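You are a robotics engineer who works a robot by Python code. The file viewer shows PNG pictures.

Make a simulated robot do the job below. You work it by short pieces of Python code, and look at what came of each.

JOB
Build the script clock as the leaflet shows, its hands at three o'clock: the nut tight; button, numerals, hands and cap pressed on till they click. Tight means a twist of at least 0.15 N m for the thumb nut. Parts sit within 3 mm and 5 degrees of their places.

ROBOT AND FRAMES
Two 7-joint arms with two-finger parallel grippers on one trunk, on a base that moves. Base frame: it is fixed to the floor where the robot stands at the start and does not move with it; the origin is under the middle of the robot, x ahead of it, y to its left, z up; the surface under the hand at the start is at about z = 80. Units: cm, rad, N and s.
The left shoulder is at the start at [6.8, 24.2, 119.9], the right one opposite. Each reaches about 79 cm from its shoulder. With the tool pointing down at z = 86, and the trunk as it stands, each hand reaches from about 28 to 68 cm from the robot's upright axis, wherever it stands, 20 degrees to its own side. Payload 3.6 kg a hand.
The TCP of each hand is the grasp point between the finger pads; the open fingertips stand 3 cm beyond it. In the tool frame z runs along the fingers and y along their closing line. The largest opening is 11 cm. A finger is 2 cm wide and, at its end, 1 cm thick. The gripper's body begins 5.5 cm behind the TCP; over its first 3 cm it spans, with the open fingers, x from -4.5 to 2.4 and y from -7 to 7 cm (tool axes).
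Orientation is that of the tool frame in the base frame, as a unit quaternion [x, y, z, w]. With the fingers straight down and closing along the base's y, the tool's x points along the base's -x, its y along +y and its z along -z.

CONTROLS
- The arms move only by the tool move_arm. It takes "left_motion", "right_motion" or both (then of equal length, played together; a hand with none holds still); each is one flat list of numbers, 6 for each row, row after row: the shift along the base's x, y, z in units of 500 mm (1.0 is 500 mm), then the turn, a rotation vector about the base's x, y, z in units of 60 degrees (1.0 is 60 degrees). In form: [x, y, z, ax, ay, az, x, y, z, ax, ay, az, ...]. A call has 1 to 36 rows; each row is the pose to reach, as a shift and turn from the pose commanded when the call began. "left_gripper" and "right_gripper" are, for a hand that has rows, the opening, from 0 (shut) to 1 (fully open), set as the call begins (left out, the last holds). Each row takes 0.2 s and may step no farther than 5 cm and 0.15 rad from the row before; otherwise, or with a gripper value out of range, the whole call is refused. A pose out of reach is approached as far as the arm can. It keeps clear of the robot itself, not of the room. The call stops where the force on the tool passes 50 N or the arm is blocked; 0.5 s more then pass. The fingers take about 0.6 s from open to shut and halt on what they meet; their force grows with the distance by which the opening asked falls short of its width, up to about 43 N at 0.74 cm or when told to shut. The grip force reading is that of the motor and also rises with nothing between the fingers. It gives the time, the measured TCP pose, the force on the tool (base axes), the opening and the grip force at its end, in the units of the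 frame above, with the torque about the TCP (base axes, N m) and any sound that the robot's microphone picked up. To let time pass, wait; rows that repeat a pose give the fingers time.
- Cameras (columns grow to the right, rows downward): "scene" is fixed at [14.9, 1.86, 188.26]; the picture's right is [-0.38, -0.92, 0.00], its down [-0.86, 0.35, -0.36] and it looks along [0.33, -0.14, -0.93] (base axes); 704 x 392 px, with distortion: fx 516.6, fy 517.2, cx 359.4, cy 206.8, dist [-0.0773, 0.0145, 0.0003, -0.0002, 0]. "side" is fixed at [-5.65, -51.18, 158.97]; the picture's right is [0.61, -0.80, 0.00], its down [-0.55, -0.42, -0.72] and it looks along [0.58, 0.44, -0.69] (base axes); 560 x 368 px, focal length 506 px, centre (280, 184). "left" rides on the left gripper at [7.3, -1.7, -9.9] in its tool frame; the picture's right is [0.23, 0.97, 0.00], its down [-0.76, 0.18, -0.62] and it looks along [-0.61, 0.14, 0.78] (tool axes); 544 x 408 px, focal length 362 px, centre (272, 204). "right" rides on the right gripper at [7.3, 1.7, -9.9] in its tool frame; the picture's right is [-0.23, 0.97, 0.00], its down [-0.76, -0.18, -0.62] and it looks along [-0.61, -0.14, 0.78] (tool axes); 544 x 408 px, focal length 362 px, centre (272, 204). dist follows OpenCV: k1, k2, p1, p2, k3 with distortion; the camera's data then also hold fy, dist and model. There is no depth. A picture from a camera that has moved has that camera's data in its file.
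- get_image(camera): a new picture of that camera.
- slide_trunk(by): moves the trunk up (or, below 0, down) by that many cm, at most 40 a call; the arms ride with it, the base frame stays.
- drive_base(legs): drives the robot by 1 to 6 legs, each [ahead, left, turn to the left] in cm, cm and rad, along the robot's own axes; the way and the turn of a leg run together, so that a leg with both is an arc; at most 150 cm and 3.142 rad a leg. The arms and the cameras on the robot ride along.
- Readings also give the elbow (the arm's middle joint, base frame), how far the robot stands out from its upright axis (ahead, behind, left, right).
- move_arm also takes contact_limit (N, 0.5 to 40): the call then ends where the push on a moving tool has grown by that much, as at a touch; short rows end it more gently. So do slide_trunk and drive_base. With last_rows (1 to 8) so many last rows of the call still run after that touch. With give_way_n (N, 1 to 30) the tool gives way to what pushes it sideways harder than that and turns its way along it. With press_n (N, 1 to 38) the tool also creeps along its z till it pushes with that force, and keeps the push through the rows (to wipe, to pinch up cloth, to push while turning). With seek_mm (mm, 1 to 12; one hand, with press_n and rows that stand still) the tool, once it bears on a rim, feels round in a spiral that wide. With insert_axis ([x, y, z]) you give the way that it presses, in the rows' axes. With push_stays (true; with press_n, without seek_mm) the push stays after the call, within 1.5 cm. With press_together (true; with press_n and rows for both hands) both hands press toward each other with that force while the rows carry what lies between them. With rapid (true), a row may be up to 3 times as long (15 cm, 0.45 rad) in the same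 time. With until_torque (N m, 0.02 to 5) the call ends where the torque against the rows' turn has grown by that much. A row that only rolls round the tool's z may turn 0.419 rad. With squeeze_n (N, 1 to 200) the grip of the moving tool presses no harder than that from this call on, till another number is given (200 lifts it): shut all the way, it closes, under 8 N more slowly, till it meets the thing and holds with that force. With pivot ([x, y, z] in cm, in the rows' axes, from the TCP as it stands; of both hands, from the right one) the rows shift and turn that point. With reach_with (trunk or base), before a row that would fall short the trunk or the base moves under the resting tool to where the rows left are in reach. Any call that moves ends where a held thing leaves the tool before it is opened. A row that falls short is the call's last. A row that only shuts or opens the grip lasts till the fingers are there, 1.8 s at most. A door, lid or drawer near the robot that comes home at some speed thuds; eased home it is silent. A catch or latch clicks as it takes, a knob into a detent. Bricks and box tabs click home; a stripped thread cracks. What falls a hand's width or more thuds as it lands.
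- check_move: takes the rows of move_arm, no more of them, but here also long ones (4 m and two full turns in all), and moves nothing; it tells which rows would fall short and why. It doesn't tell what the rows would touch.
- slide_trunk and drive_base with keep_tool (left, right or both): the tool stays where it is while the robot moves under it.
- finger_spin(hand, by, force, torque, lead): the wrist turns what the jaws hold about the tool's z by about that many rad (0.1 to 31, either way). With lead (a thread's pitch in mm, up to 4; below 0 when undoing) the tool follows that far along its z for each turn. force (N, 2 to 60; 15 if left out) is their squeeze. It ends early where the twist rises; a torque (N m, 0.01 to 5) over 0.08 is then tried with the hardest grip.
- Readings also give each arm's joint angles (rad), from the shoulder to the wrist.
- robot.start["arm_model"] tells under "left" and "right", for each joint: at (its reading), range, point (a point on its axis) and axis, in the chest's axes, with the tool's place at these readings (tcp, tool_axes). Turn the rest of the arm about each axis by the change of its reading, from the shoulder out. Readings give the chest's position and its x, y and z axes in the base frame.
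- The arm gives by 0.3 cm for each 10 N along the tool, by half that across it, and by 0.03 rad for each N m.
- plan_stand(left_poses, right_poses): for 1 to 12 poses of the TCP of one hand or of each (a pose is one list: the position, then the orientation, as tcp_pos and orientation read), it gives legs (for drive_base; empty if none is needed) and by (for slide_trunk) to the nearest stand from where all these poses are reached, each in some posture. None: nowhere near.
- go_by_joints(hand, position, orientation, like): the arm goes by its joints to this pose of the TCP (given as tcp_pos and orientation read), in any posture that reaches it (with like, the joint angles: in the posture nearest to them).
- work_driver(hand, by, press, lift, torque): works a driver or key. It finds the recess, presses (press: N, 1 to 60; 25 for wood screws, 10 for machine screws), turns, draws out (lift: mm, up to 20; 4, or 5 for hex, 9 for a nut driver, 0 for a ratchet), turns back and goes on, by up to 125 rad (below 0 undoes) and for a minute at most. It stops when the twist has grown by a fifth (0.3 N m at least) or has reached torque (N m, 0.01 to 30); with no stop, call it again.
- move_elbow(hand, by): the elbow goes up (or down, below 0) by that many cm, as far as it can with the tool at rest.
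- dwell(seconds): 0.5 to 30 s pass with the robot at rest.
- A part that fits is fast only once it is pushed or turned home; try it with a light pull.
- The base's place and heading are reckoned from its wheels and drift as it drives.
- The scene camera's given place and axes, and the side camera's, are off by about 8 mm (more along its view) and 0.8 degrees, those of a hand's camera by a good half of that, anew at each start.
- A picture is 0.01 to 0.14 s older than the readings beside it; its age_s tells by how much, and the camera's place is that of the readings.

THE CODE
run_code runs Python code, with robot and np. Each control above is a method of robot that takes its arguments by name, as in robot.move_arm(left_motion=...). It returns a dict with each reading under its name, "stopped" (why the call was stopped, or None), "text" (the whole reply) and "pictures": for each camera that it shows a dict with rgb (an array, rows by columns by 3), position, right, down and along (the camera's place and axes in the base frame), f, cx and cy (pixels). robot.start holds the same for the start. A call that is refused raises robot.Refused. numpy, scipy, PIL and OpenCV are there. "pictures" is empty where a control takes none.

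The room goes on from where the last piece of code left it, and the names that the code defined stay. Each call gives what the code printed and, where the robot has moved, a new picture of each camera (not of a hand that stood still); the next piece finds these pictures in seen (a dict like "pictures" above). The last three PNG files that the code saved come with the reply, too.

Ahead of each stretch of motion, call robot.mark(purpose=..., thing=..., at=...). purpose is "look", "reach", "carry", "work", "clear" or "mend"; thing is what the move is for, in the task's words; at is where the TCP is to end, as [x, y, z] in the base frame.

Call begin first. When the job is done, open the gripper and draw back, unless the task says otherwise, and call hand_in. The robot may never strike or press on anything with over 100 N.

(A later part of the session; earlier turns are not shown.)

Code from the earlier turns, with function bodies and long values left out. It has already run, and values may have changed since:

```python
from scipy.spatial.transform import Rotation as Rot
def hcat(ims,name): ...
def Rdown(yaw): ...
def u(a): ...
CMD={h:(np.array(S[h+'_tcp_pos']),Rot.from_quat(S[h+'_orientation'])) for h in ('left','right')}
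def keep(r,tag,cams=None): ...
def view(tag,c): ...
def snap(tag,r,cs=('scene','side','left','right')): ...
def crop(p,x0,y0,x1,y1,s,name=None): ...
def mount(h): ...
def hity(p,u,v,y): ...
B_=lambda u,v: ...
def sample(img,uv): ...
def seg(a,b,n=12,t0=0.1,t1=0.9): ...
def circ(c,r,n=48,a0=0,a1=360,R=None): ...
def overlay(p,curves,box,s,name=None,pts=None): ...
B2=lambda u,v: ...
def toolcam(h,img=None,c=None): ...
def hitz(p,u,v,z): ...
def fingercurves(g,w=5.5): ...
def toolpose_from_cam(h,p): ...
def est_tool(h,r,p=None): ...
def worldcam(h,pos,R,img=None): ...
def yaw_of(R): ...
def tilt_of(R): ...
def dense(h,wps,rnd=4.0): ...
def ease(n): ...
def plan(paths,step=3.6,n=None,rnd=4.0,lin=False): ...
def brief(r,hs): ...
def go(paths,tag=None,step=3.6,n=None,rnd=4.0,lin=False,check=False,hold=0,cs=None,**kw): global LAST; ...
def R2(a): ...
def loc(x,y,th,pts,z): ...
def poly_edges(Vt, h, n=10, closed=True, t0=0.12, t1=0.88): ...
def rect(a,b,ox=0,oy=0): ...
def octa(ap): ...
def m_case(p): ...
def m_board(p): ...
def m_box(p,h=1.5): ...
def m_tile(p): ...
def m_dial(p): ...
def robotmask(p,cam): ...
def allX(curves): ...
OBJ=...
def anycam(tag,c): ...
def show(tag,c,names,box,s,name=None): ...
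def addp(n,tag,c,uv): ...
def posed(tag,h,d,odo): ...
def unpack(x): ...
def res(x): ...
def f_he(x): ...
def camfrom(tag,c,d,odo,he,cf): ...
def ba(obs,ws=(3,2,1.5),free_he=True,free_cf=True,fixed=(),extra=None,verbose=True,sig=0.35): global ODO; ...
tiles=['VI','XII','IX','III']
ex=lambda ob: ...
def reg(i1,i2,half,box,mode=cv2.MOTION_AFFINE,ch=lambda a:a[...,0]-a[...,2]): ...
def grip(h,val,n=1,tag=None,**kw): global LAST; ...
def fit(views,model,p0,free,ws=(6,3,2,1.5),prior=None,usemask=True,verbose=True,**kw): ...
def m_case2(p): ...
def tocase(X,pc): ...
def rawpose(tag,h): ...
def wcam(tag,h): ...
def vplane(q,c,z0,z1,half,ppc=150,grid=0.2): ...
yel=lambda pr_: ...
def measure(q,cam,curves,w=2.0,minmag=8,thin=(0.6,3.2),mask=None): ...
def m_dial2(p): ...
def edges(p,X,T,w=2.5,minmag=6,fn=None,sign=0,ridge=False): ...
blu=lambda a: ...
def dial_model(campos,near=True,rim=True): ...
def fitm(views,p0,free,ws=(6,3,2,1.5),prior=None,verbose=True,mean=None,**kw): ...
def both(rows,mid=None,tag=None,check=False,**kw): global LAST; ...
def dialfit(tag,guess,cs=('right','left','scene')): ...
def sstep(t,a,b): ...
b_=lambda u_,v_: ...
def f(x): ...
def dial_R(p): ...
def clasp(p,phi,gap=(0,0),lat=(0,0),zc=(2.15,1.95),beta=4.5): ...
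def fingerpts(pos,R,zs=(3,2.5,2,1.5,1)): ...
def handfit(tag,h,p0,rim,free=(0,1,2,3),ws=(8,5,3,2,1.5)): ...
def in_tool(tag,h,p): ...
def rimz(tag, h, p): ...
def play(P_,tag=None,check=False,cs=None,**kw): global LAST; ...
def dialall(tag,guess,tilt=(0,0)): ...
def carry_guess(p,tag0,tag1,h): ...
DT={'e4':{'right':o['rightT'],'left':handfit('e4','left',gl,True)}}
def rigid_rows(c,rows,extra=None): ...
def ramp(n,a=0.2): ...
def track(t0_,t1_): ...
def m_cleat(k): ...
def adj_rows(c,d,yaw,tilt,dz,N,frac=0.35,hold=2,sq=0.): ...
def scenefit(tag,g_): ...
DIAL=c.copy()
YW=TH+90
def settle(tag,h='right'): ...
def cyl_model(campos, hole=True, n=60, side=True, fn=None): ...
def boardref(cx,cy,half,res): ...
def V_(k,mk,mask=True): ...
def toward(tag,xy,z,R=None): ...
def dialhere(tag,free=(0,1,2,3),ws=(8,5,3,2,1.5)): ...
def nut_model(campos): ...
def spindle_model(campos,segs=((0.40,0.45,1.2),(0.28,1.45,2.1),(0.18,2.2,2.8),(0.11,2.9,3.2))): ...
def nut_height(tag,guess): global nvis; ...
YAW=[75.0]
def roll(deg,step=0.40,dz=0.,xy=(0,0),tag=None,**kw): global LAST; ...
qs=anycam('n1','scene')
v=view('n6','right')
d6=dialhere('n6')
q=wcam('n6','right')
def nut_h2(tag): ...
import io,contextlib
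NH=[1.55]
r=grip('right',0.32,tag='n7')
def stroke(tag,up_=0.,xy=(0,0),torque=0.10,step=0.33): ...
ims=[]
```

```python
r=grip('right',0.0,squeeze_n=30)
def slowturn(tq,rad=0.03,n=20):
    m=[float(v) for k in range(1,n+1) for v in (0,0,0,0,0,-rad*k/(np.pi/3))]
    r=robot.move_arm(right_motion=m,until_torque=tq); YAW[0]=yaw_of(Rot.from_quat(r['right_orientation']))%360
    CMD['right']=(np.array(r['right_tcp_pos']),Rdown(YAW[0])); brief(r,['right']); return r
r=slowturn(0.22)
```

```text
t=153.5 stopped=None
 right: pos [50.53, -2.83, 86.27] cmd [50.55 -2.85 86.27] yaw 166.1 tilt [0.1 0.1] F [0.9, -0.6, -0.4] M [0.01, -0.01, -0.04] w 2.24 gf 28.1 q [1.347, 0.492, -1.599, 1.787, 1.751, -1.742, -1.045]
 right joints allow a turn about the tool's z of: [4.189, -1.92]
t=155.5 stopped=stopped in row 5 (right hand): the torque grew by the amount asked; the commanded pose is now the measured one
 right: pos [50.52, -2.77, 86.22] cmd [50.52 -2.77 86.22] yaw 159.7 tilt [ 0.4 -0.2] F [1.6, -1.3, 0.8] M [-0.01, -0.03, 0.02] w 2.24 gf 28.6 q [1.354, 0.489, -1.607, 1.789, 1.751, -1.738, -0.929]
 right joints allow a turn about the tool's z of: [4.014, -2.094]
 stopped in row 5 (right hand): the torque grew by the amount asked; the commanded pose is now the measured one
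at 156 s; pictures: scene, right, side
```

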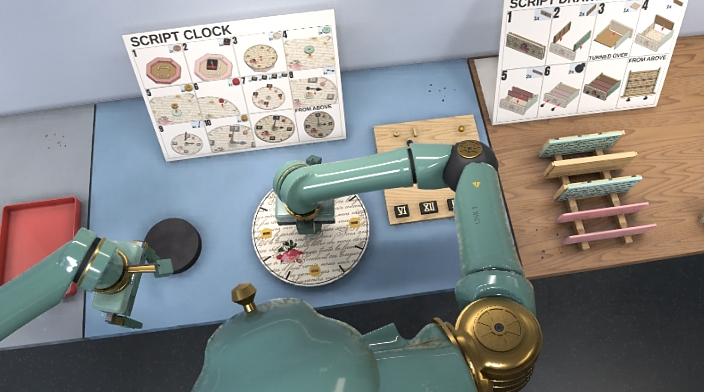

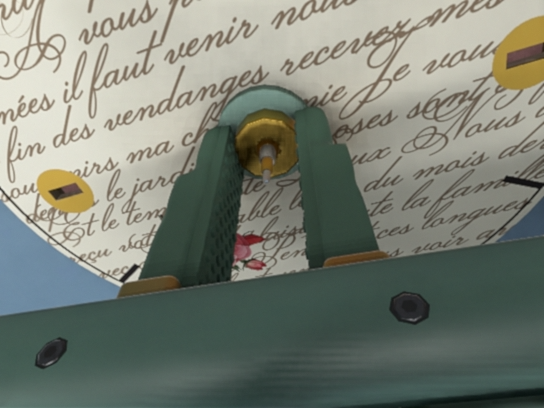

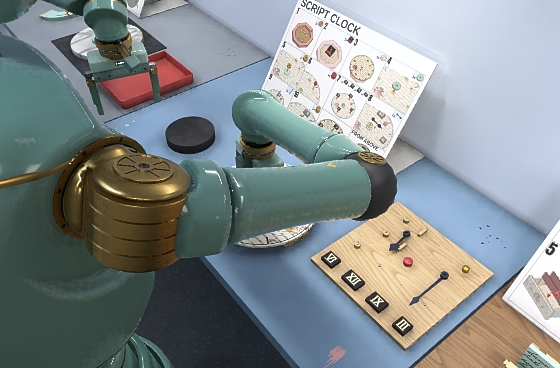

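```python
def nudge(deg,n=3,hold=3):
    m=[float(v) for k in list(range(1,n+1))+[n]*hold for v in (0,0,0,0,0,deg*k/n/60)]
    r=robot.move_arm(right_motion=m); YAW[0]+=deg; CMD['right']=(CMD['right'][0],Rdown(YAW[0])); brief(r,['right']); return r
snap('t0',r,['right'])
r=nudge(-3); snap('t1',r,['right'])
hcat([crop(view(t_,'right')['p'],215,95,315,195,7) for t_ in('t0','t1')],'a.png'); dialhere('t0'); dialhere('t1');
```

```text
t=156.8 stopped=None
 right: pos [50.52, -2.8, 86.22] cmd [50.52 -2.77 86.22] yaw 157.3 tilt [ 0.4 -0.2] F [2.7, 0.3, 0.8] M [-0.02, -0.07, 0.18] w 2.24 gf 28.1 q [1.356, 0.49, -1.611, 1.792, 1.747, -1.735, -0.883]
 right joints allow a turn about the tool's z of: [4.014, -2.094]
dial [ 50.531  -2.667 -15.086  82.495] sd [0.002 0.003 0.013 0.003] [(104, 0.16)]
dial [ 50.621  -2.748 -15.414  82.5  ] sd [0.003 0.003 0.014 0.003] [(92, 0.14)]
at 157 s; pictures: scene, side, a.png
```

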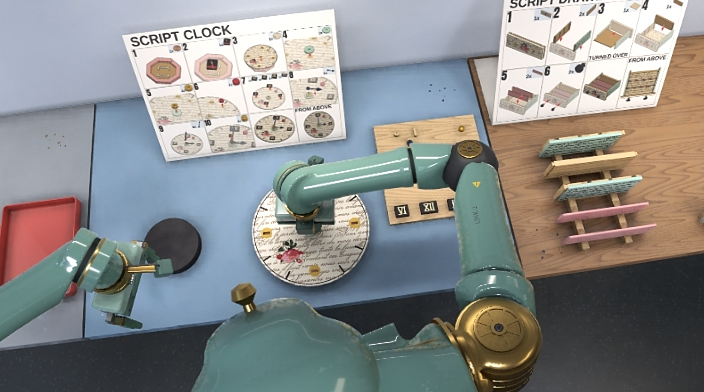

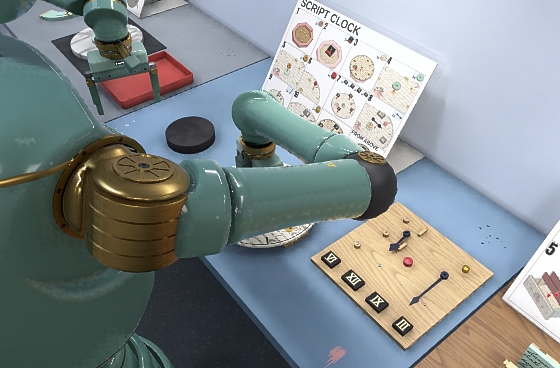

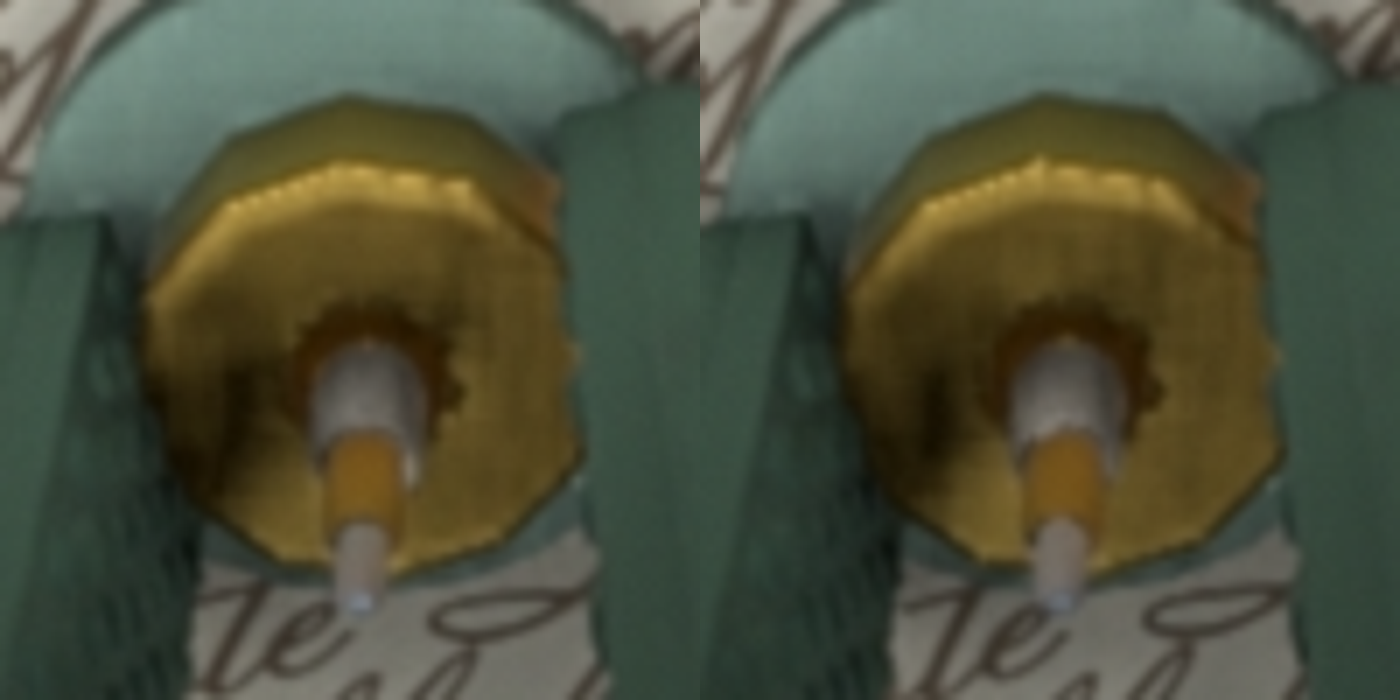

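```python
r=nudge(-4); snap('t2',r,['right']); dialhere('t2');
```

```text
t=158.1 stopped=None
 right: pos [50.59, -2.67, 86.32] cmd [50.52 -2.77 86.22] yaw 153.1 tilt [ 0.4 -0.3] F [-0.3, 0.8, -0.9] M [0.0, 0.03, 0.18] w 2.24 gf 28.2 q [1.361, 0.487, -1.616, 1.787, 1.751, -1.731, -0.813]
 right joints allow a turn about the tool's z of: [3.84, -2.269]
dial [ 50.66   -2.736 -16.227  82.542] sd [0.003 0.003 0.016 0.003] [(85, 0.11)]
at 158 s; pictures: scene, right, side
```

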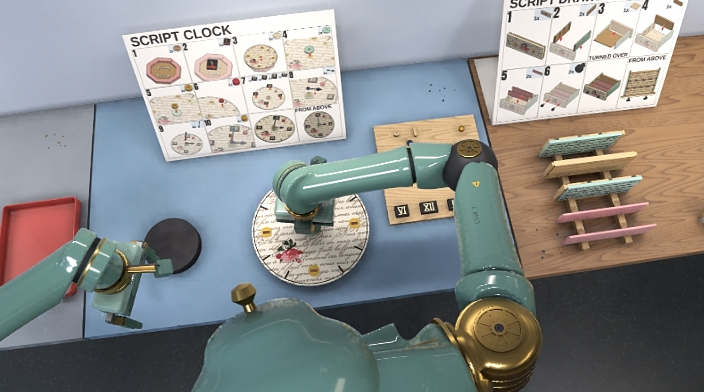

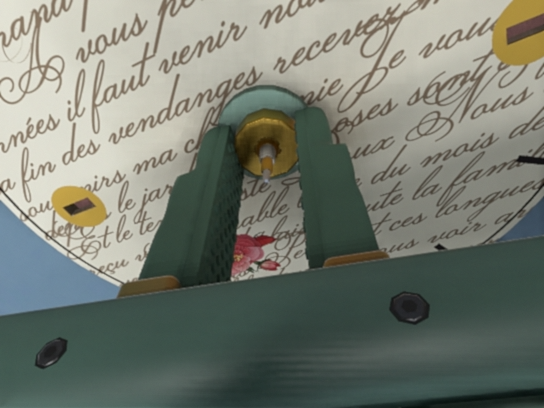

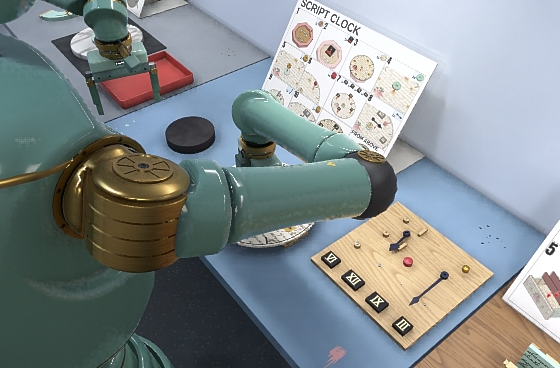

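```python
r=nudge(-10,n=5); snap('t3',r,['right','scene']); d=dialhere('t3')
qs=anycam('t3','scene'); fitm([(qs,'scene',dial_model(qs['position'],False))],d,[0,1,2],ws=(2,1.5,1.5));
hcat([crop(view(t_,'right')['p'],215,95,315,195,6) for t_ in('t1','t2','t3')],'a.png')
```

```text
t=159.8 stopped=None
 right: pos [50.55, -2.65, 86.31] cmd [50.52 -2.77 86.22] yaw 143.3 tilt [0.6 0. ] F [0.2, 2.0, 2.3] M [0.04, -0.03, 0.4] w 2.23 gf 29.3 q [1.368, 0.489, -1.627, 1.791, 1.745, -1.719, -0.644]
 right joints allow a turn about the tool's z of: [3.665, -2.443]
dial [ 50.701  -2.644 -16.053  82.484] sd [0.004 0.004 0.024 0.004] [(85, 0.13)]
[ 50.663  -2.775 -16.27 ] sd [0.007 0.007 0.058] [(231, 0.09)]
at 160 s; pictures: scene, right, side, a.png
```

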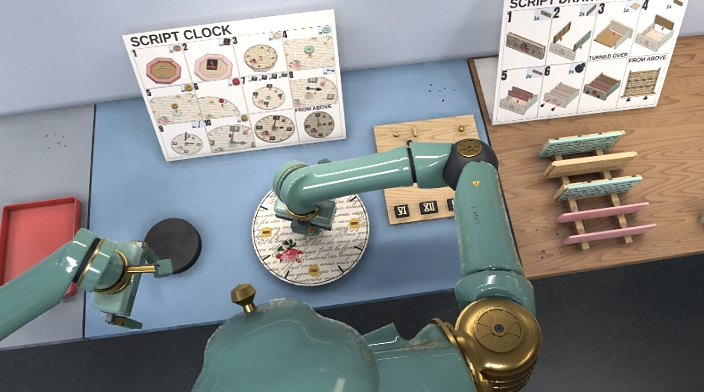

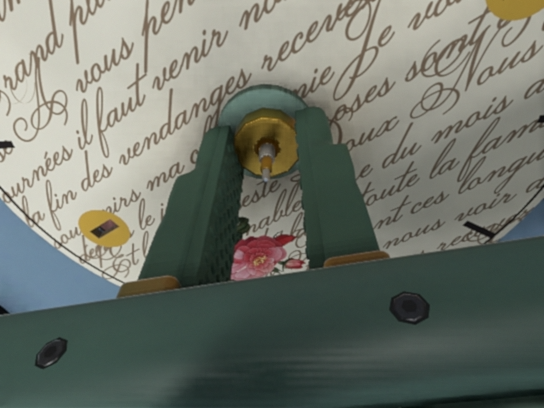

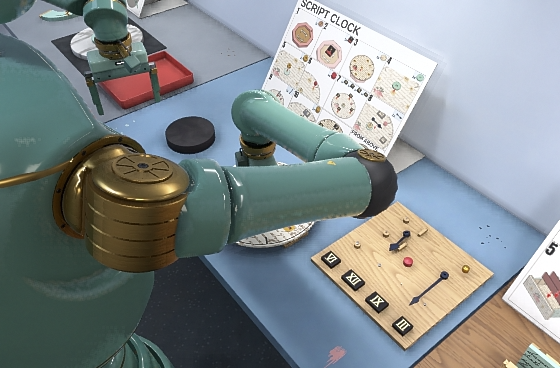

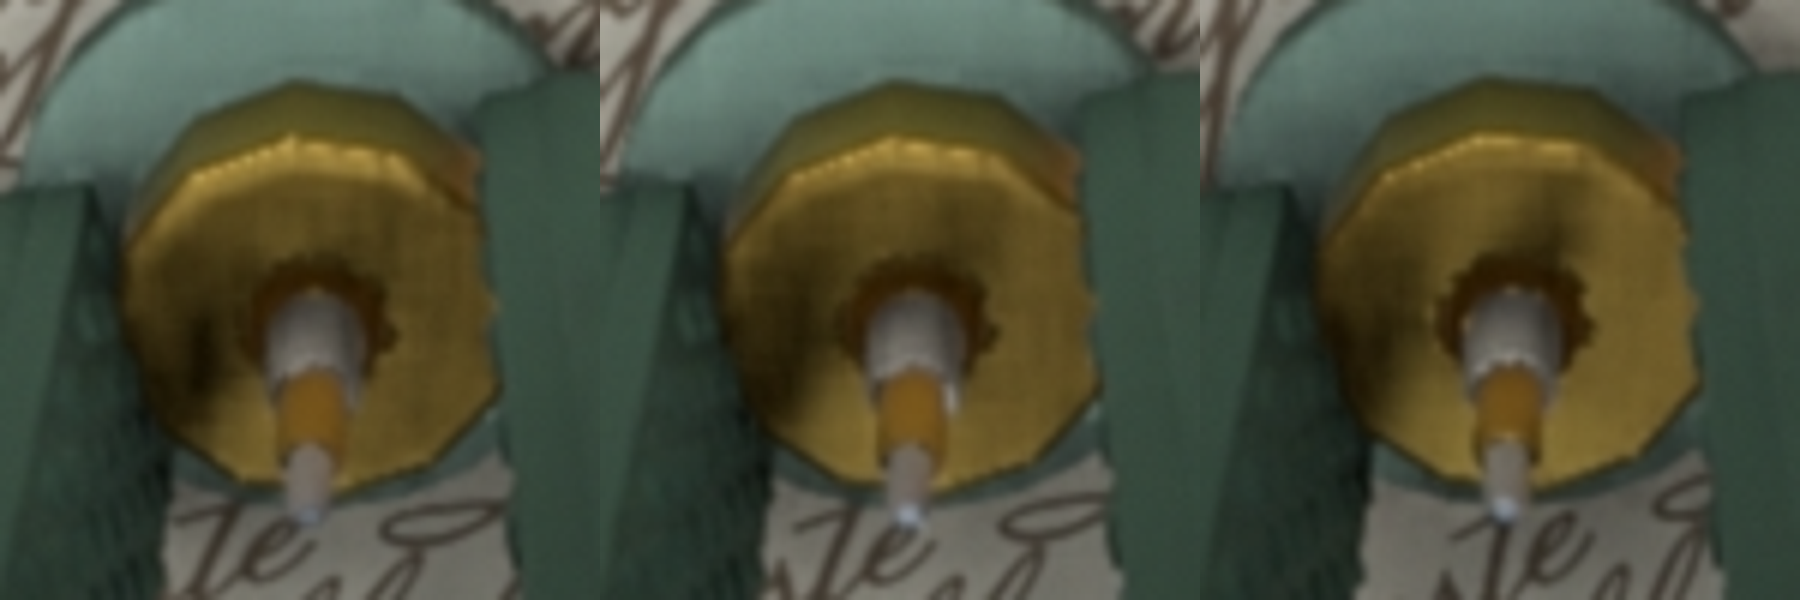

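```python
DIAL[:4]=[50.66,-2.76,-16.25,82.48]
robot.mark(purpose='clear',thing='thumb nut',at=[50.55,-2.75,91.0])
r=grip('right',0.32)
p0=CMD['right'][0]; pb=np.array([55.5,-34.35])
robot.mark(purpose='reach',thing='button',at=[*map(float,pb),84.1])
r=go({'right':[((p0[0],p0[1],92),Rdown(140)),((*pb,90),Rdown(YW)),((*pb,86.4),Rdown(YW))]},'b1',rnd=2.4,right_gripper=0.3,check=True)
settle('b1'); q=wcam('b1','right'); crop(q,160,50,380,260,6,'a.png')
```

```text
t=160.5 stopped=None
 right: pos [50.43, -2.85, 86.31] cmd [50.52 -2.77 86.22] yaw 142.9 tilt [ 0.5 -0.2] F [0.4, -0.5, 0.5] M [0.06, -0.02, -0.03] w 3.53 gf 0.1 q [1.368, 0.49, -1.627, 1.794, 1.745, -1.717, -0.635]
 right joints allow a turn about the tool's z of: [3.665, -2.443]
t=164.2 stopped=None
 right: pos [55.45, -34.44, 86.47] cmd [ 55.5  -34.35  86.4 ] yaw 75.8 tilt [-0.2 -0.3] F [-0.3, -0.5, 0.5] M [0.0, 0.0, 0.02] w 3.35 gf 0.0 q [1.36, 1.091, -1.55, 1.532, 1.861, -1.527, -0.415]
 right joints allow a turn about the tool's z of: [3.491, -2.618]
reading-cmd [-0.06 -0.03  0.06] tilt [-0.15 -0.33]
at 164 s; pictures: scene, right, side, a.png
```

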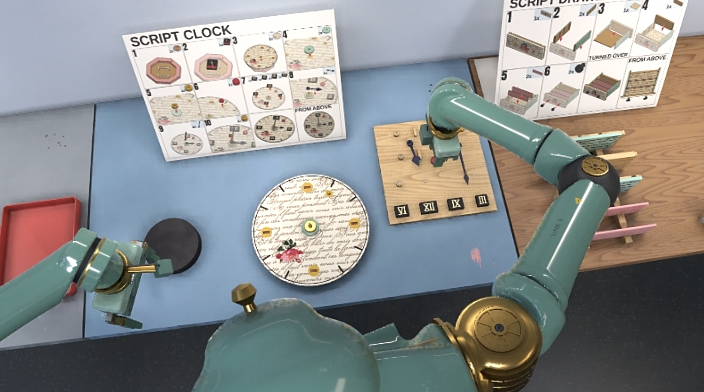

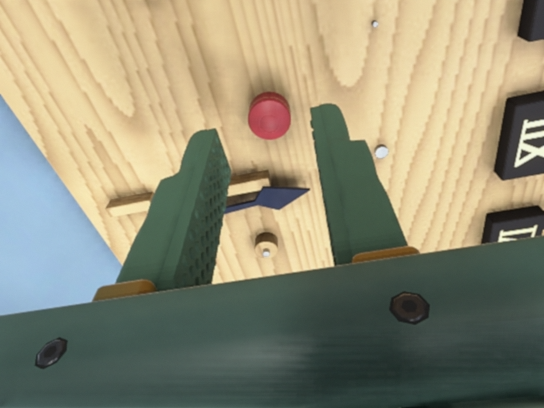

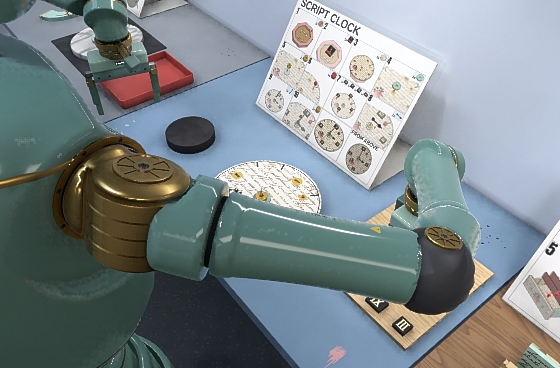

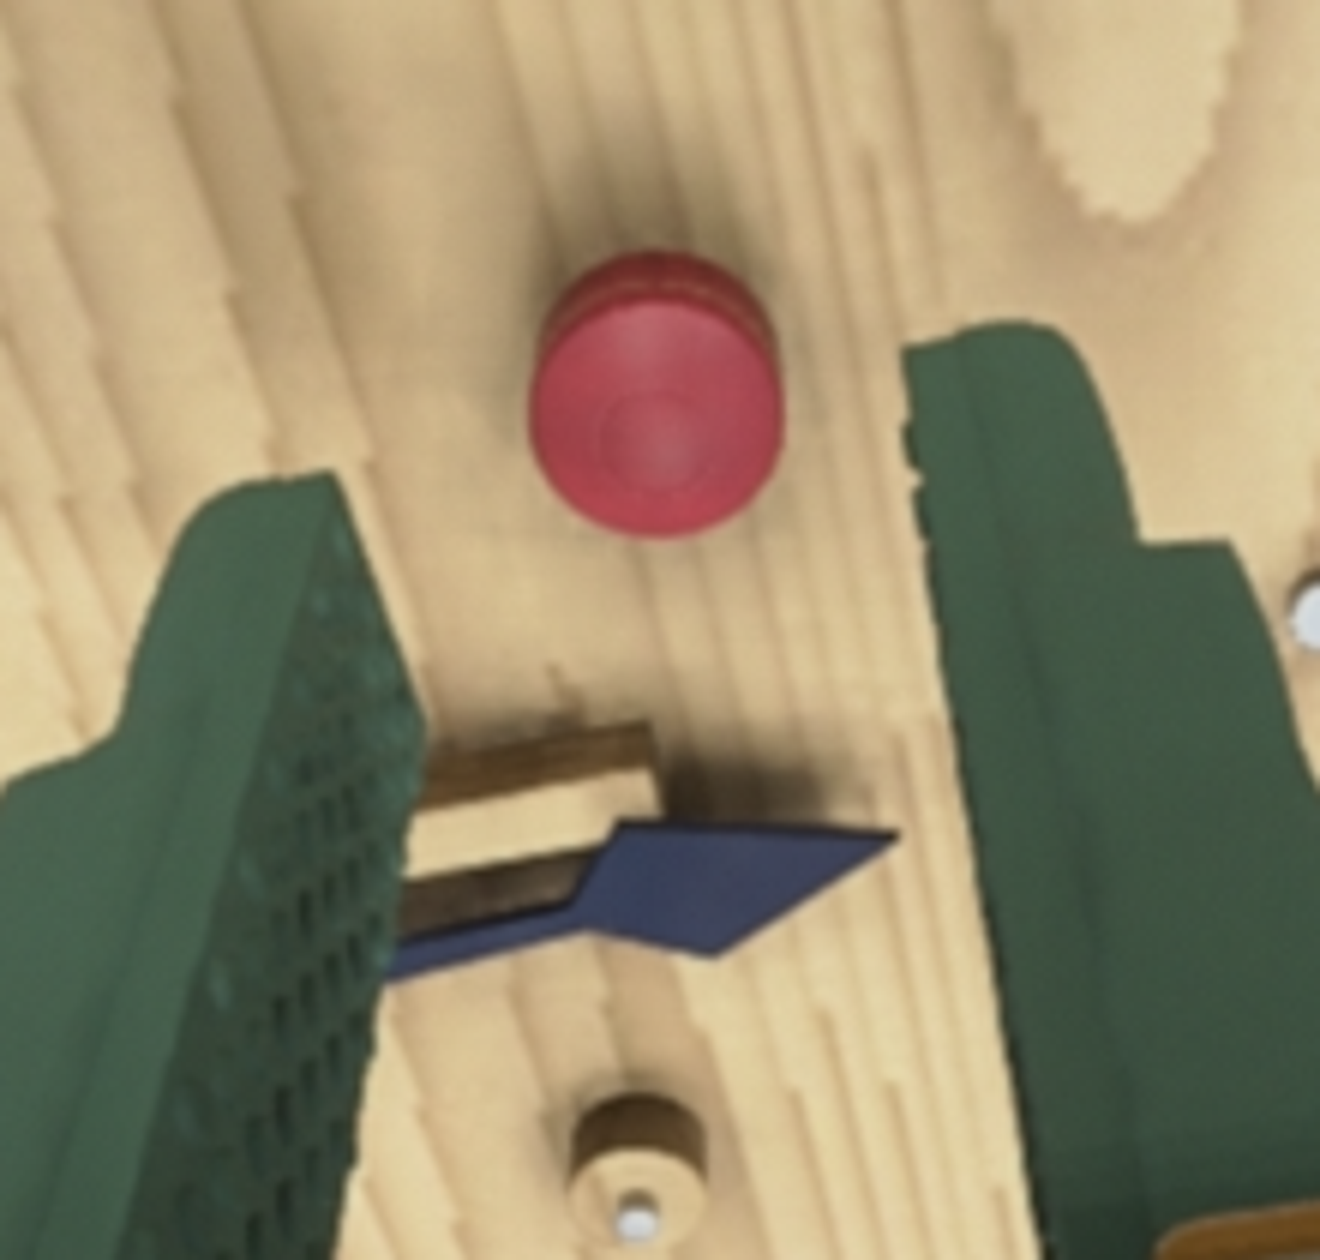

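```python
def m_tiles(names):
    def m(p):
        out=[]
        for n in names:
            t_=TILE[n].copy(); t_[:2]+=p[:2]; t_[3]=p[2]; out+=m_tile(t_)
        return out
    return m
TILE={n:OBJ[n][1].copy() for n in tiles}; TILE['VI'][:2]=TILE['XII'][:2]+6.03*u(-14.4+90); TILE['VI'][4]=1.265
for n in tiles: TILE[n][2]=-14.4
pos,R=view('b1','right')['pose']; print(pos)
tt_=fit([(q,'right')],m_tiles(['XII','IX']),[0,0,81.55],[0,1,2],ws=(6,3,2,1.5),minmag=3)
red=lambda a:a[...,0]-a[...,1]
def cyl2(campos,fn=None,top=True,mm=3):
    # p: x,y,zbottom,r,h
    def m(p):
        x,y,z,r,hh=p; d=campos[:2]-p[:2]; a=np.degrees(np.arctan2(d[1],d[0])); kw={} if fn is None else dict(fn=fn)
        out=[(*circ((x,y,z+hh),r,30,a+85,a+275),0,kw),(*circ((x,y,z),r,24,a-80,a+80),0,kw)]
        if top: out.append((*circ((x,y,z+hh),r,16,a-55,a+55),0,dict(minmag=mm)))
        return out
    return m
B1=fitm([(q,'right',cyl2(q['position']))],np.r_[55.5,-34.4,80.82,0.88,0.7],[0,1,3,4],ws=(5,3,2,1.5))
overlay(q,[allX(cyl2(q['position'])(B1))],(230,80,310,150),10,'a.png')
```

```text
[ 55.458 -34.368  86.438]
[-0.097  0.158 81.396] sd [0.015 0.031 0.036] n 26 med 0.09
[ 55.414 -34.395   0.859   0.95 ] sd [0.004 0.005 0.003 0.015] [(69, 0.15)]
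at 164 s; pictures: a.png
```

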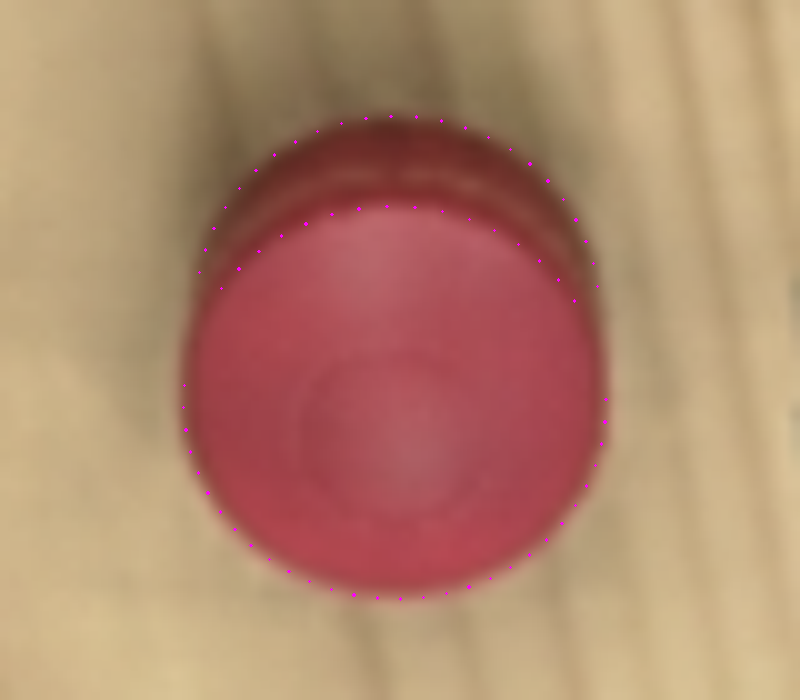

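```python
p=toward('b1',B1[:2],84.15); Rn=Rdown(YW)
robot.mark(purpose='reach',thing='button',at=[float(v) for v in p])
r=go({'right':[(p+[0,0,1.4],Rn),(p,Rn)]},n=4,rnd=0.5)
r=grip('right',0.0,tag='b2',squeeze_n=200)
def dialpt(d,rr,a): return d[:2]+rr*u(d[2]+a)
pg=dialpt(DIAL,8.69,-32)
if 1.3<r['right_grip_width']<1.9:
    robot.mark(purpose='carry',thing='button',at=[*map(float,pg),85.8])
    r=go({'right':[((p[0],p[1],88.8),Rn),((*pg,89.0),Rn),((*pg,87.3),Rn)]},'b3',rnd=2.5)
    d3=dialhere('b3'); q=wcam('b3','right'); pos,R=view('b3','right')['pose']; print(pos,tilt_of(R),pos[2]-d3[3])
    overlay(q,[allX(dial_model(q['position'],True,False)(d3))],(0,0,544,320),2.8,'a.png')
```

```text
t=165.4 stopped=None
 right: pos [55.52, -34.41, 84.1] cmd [ 55.46 -34.38  84.13] yaw 75.8 tilt [-0.2 -0.3] F [-1.0, -0.1, -0.1] M [0.01, 0.01, 0.02] w 3.35 gf 0.0 q [1.312, 1.061, -1.552, 1.485, 1.822, -1.47, -0.449]
 right joints allow a turn about the tool's z of: [3.491, -2.443]
t=165.9 stopped=None
 right: pos [55.47, -34.37, 84.14] cmd [ 55.46 -34.38  84.13] yaw 75.8 tilt [-0.2 -0.3] F [-0.8, 0.2, -0.1] M [0.02, 0.03, 0.02] w 1.67 gf 43.5 q [1.312, 1.063, -1.552, 1.489, 1.822, -1.47, -0.447]
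 right joints allow a turn about the tool's z of: [3.491, -2.443]
t=168.9 stopped=None
 right: pos [56.51, -9.28, 87.34] cmd [56.45 -9.24 87.3 ] yaw 75.8 tilt [-0.  -0.3] F [0.3, 0.1, -0.1] M [0.01, 0.0, 0.0] w 1.66 gf 42.4 q [1.443, 0.581, -1.639, 1.614, 1.836, -1.649, 0.236]
 right joints allow a turn about the tool's z of: [2.793, -3.316]
dial [ 50.811  -2.758 -16.157  82.464] sd [0.007 0.006 0.06  0.016] [(69, 0.12)]
[56.497 -9.259 87.346] [-0.136 -0.288] 4.881607628671702
at 169 s; pictures: scene, right, side, a.png
```

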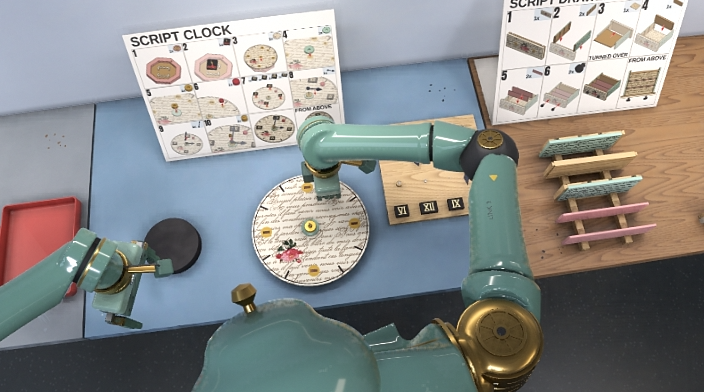

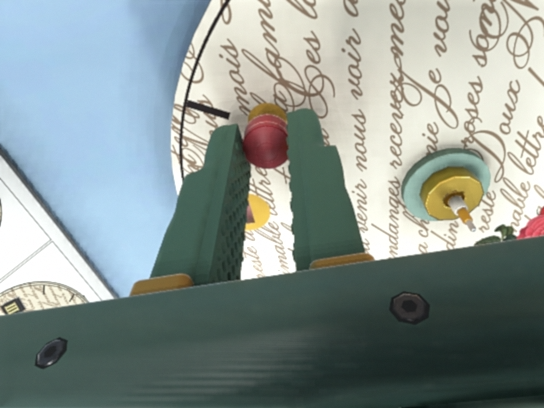

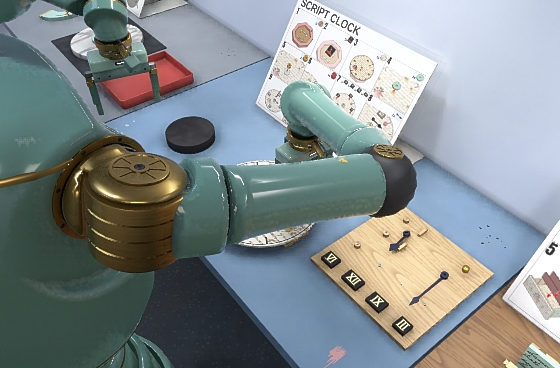

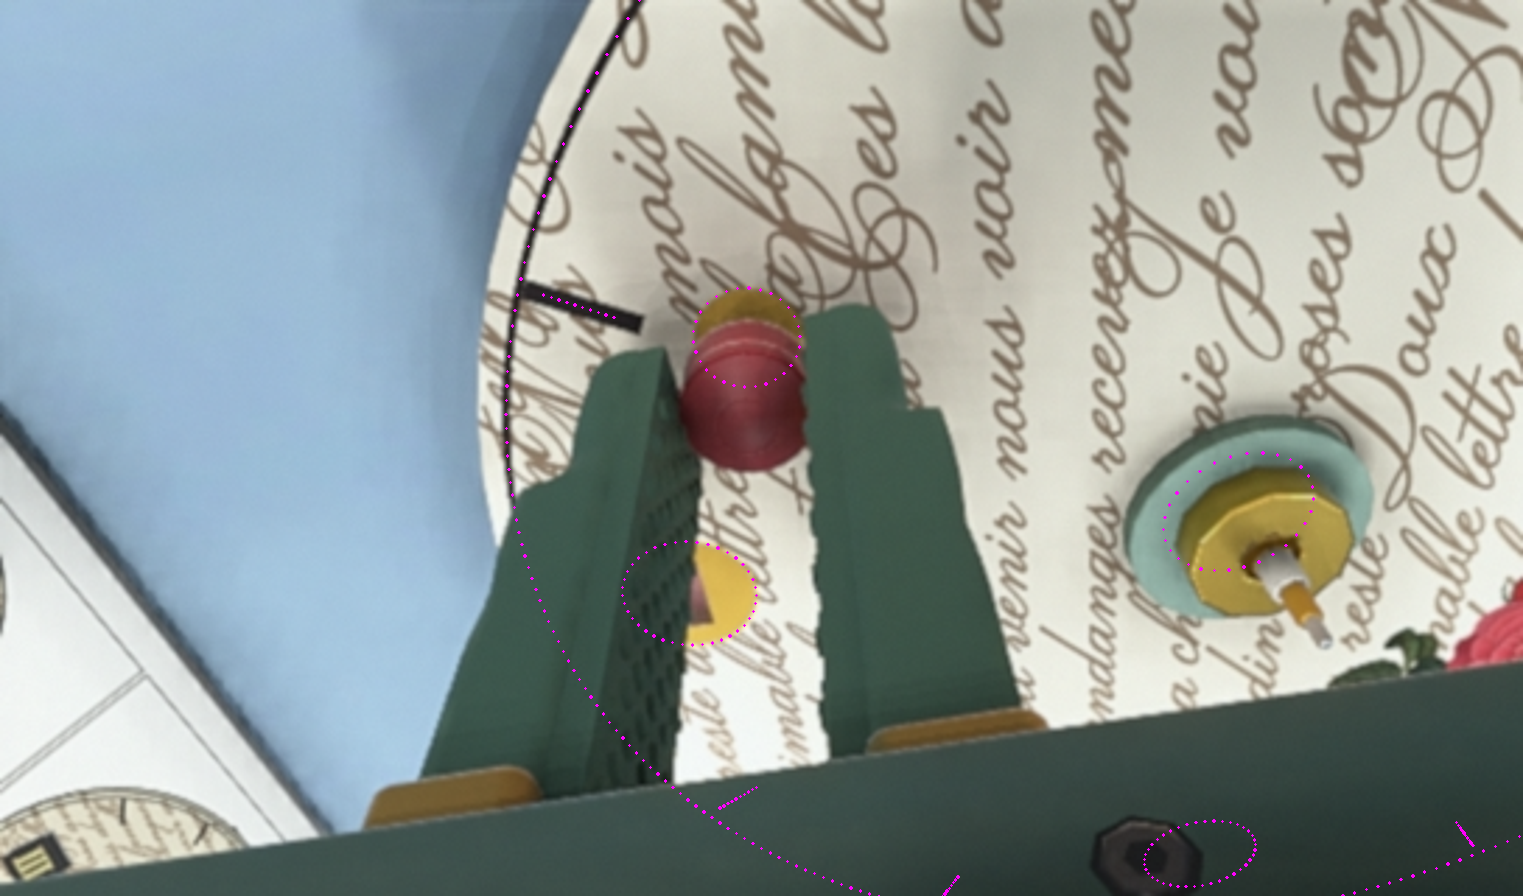

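```python
_dm=dial_model
SKIP={'centre'}
def dial_model(campos,near=True,rim=True):
    m0=_dm(campos,near,rim)
    def m(p):
        o=m0(p); i=2 if rim else 1
        drop=[]
        for nm,k in (('XII',0),('IX',1),('VI',2),('III',3),('peg',4),('centre',5)):
            if nm in SKIP: drop.append(i+k)
        return [c for j,c in enumerate(o) if j not in drop]
    return m
d3=dialhere('b3')
Bh=fitm([(q,'right',lambda p:[(*circ(p[:3]+[0,0,p[4]],p[3],20,20,110),0,dict(fn=red)),(*circ(p[:3],p[3],20,195,285),0)],False)],np.r_[pos[:2],pos[2]-3.32,0.86,0.95],[0,1],ws=(4,3,2,1.5))
print('in tool',R.inv().apply(Bh[:3]-pos)); pg=dialpt(d3,8.69,-32); print('peg-button',pg-Bh[:2])
q5=wcam('w5','right'); d5=dialhere('w5'); q3=wcam('n3','right'); dn=fitm([(q3,'right',dial_model(q3['position'],True,False))],np.r_[50.588,-2.678,-14.37,82.49,DIAL[4:]],[0,1,2,3],ws=(2,1.5))
q9=wcam('e9','right'); d9=DT['e9']['right']
hcat([overlay(q,[allX(cyl2(q['position'])(Bh))],(230,90,310,180),7),vplane(q3,dialpt(dn,8.69,-32),82,83.6,0.8,350,0.1),vplane(q9,dialpt(d9,8.69,-32),82,83.6,0.8,350,0.1)],'a.png')
```

```text
dial [ 50.812  -2.756 -16.181  82.468] sd [0.007 0.006 0.064 0.017] [(66, 0.12)]
[56.47  -9.354] sd [0.006 0.004] [(38, 0.2)]
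in tool [ 0.08  -0.001  3.32 ]
peg-button [0.136 0.122]
dial [ 50.66   -2.603 -14.46   82.504] sd [0.002 0.003 0.013 0.003] [(115, 0.13)]
[ 50.588  -2.678 -14.37   82.493] sd [0.002 0.002 0.011 0.003] [(223, 0.14)]
at 169 s; pictures: a.png
```

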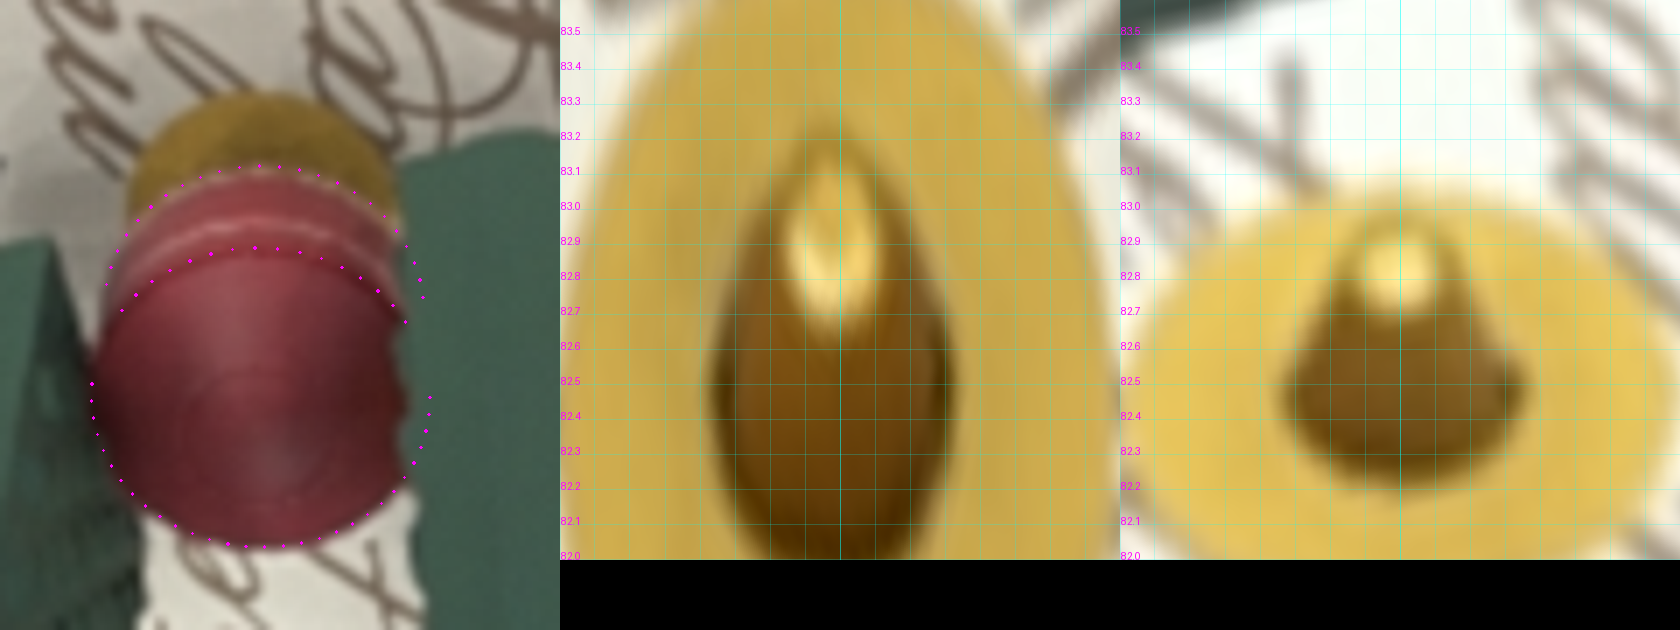

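```python
p0=CMD['right'][0]; d=np.r_[pg-Bh[:2],0]
robot.mark(purpose='work',thing='button',at=[float(p0[0]+d[0]),float(p0[1]+d[1]),85.75])
r=go({'right':[(p0+d+[0,0,-0.5],Rn),(p0+d+[0,0,-1.9],Rn)]},'b4',n=8,rnd=0.2,contact_limit=6)
d4=dialhere('b4'); pos,R=view('b4','right')['pose']; print('TCP over dial',pos[2]-d4[3],pos[:2]-dialpt(d4,8.69,-32))
crop(view('b4','right')['p'],210,80,330,190,7,'a.png')
```

```text
t=171.1 stopped=stopped in row 8 (right hand): the force on the tool changed by as much as was asked; the commanded pose now lies on the row's line, as far along as the tool got
 right: pos [56.53, -9.03, 85.84] cmd [56.53 -9.03 85.84] yaw 75.9 tilt [-0.2 -0.3] F [-1.6, -0.6, 1.6] M [0.03, 0.04, 0.03] w 1.66 gf 43.4 q [1.414, 0.565, -1.639, 1.583, 1.805, -1.625, 0.213]
 right joints allow a turn about the tool's z of: [2.793, -3.142]
 heard: snap
 stopped in row 8 (right hand): the force on the tool changed by as much as was asked; the commanded pose now lies on the row's line, as far along as the tool got
dial [ 50.679  -2.728 -15.958  82.392] sd [0.013 0.007 0.186 0.041] [(49, 0.09)]
TCP over dial 3.444209789078812 [0.003 0.064]
at 171 s; pictures: scene, right, side, a.png
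```

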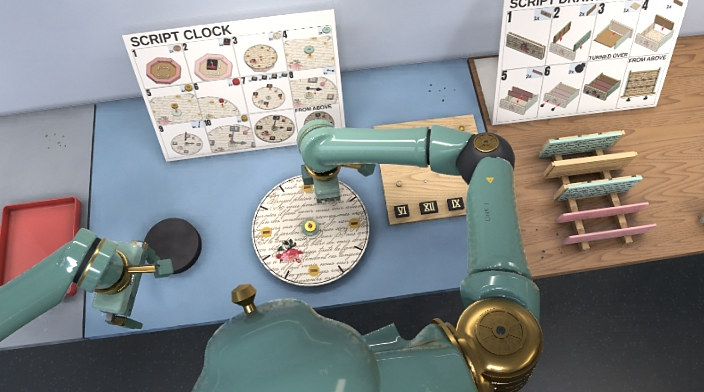

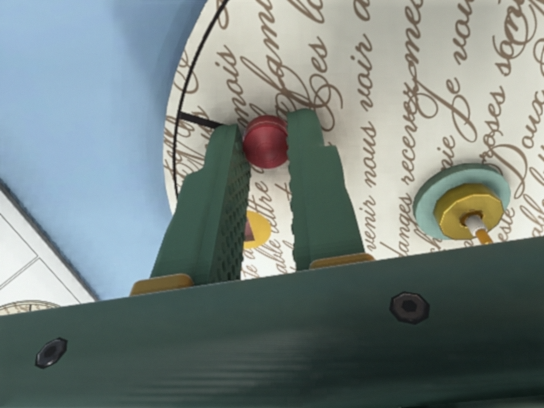

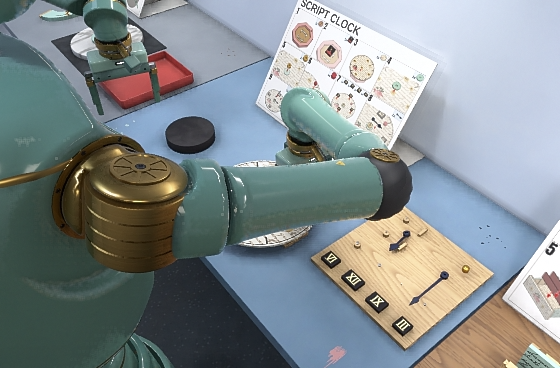

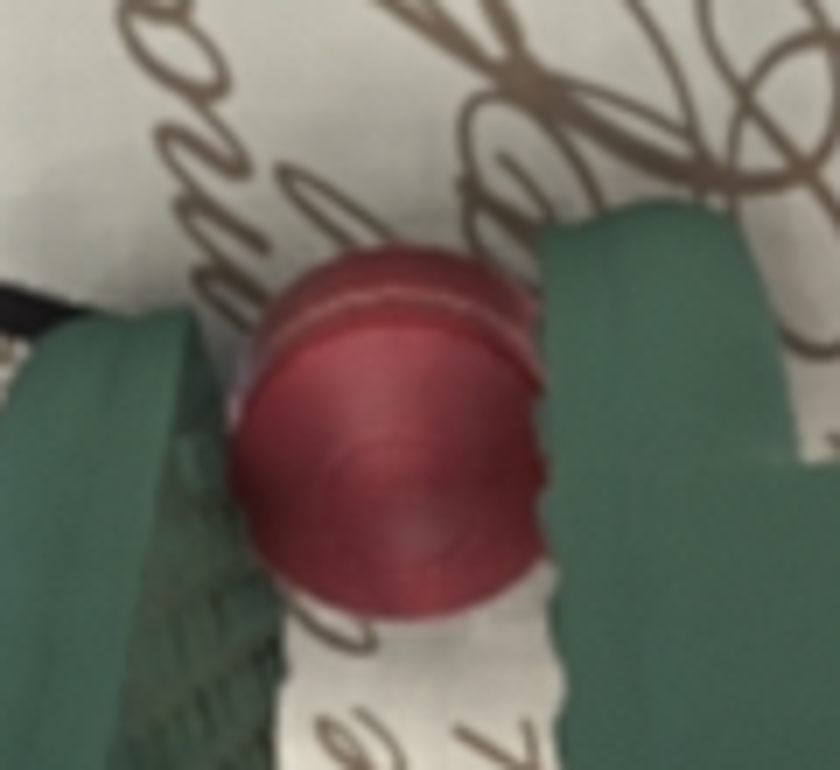

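```python
def zmove(dzs,tag=None,**kw):
    m=[float(v) for z in dzs for v in (0,0,z/50,0,0,0)]
    r=robot.move_arm(right_motion=m,**kw)
    CMD['right']=(CMD['right'][0]+[0,0,dzs[-1]],CMD['right'][1]) if not r['stopped'] else (np.r_[CMD['right'][0][:2],r['right_tcp_pos'][2]],CMD['right'][1])
    brief(r,['right'])
    if tag: snap(tag,r,['right','scene']); view(tag,'right')['cmd']=CMD['right']
    return r
CMD['right']=(np.r_[(p0+d)[:2],85.78],Rn)
r=zmove([0.08,0.16,0.16,0.16,0.16],'b5')
hcat([crop(view(t_,'right')['p'],200,70,340,190,6) for t_ in('b4','b5')],'a.png')
```

```text
t=172.1 stopped=None
 right: pos [56.53, -9.04, 85.85] cmd [56.58 -9.12 85.94] yaw 75.8 tilt [-0.3 -0.1] F [0.5, 2.7, -3.5] M [0.08, -0.02, 0.01] w 1.66 gf 43.3 q [1.414, 0.569, -1.639, 1.588, 1.803, -1.623, 0.213]
 right joints allow a turn about the tool's z of: [2.793, -3.142]
at 172 s; pictures: scene, side, a.png
```

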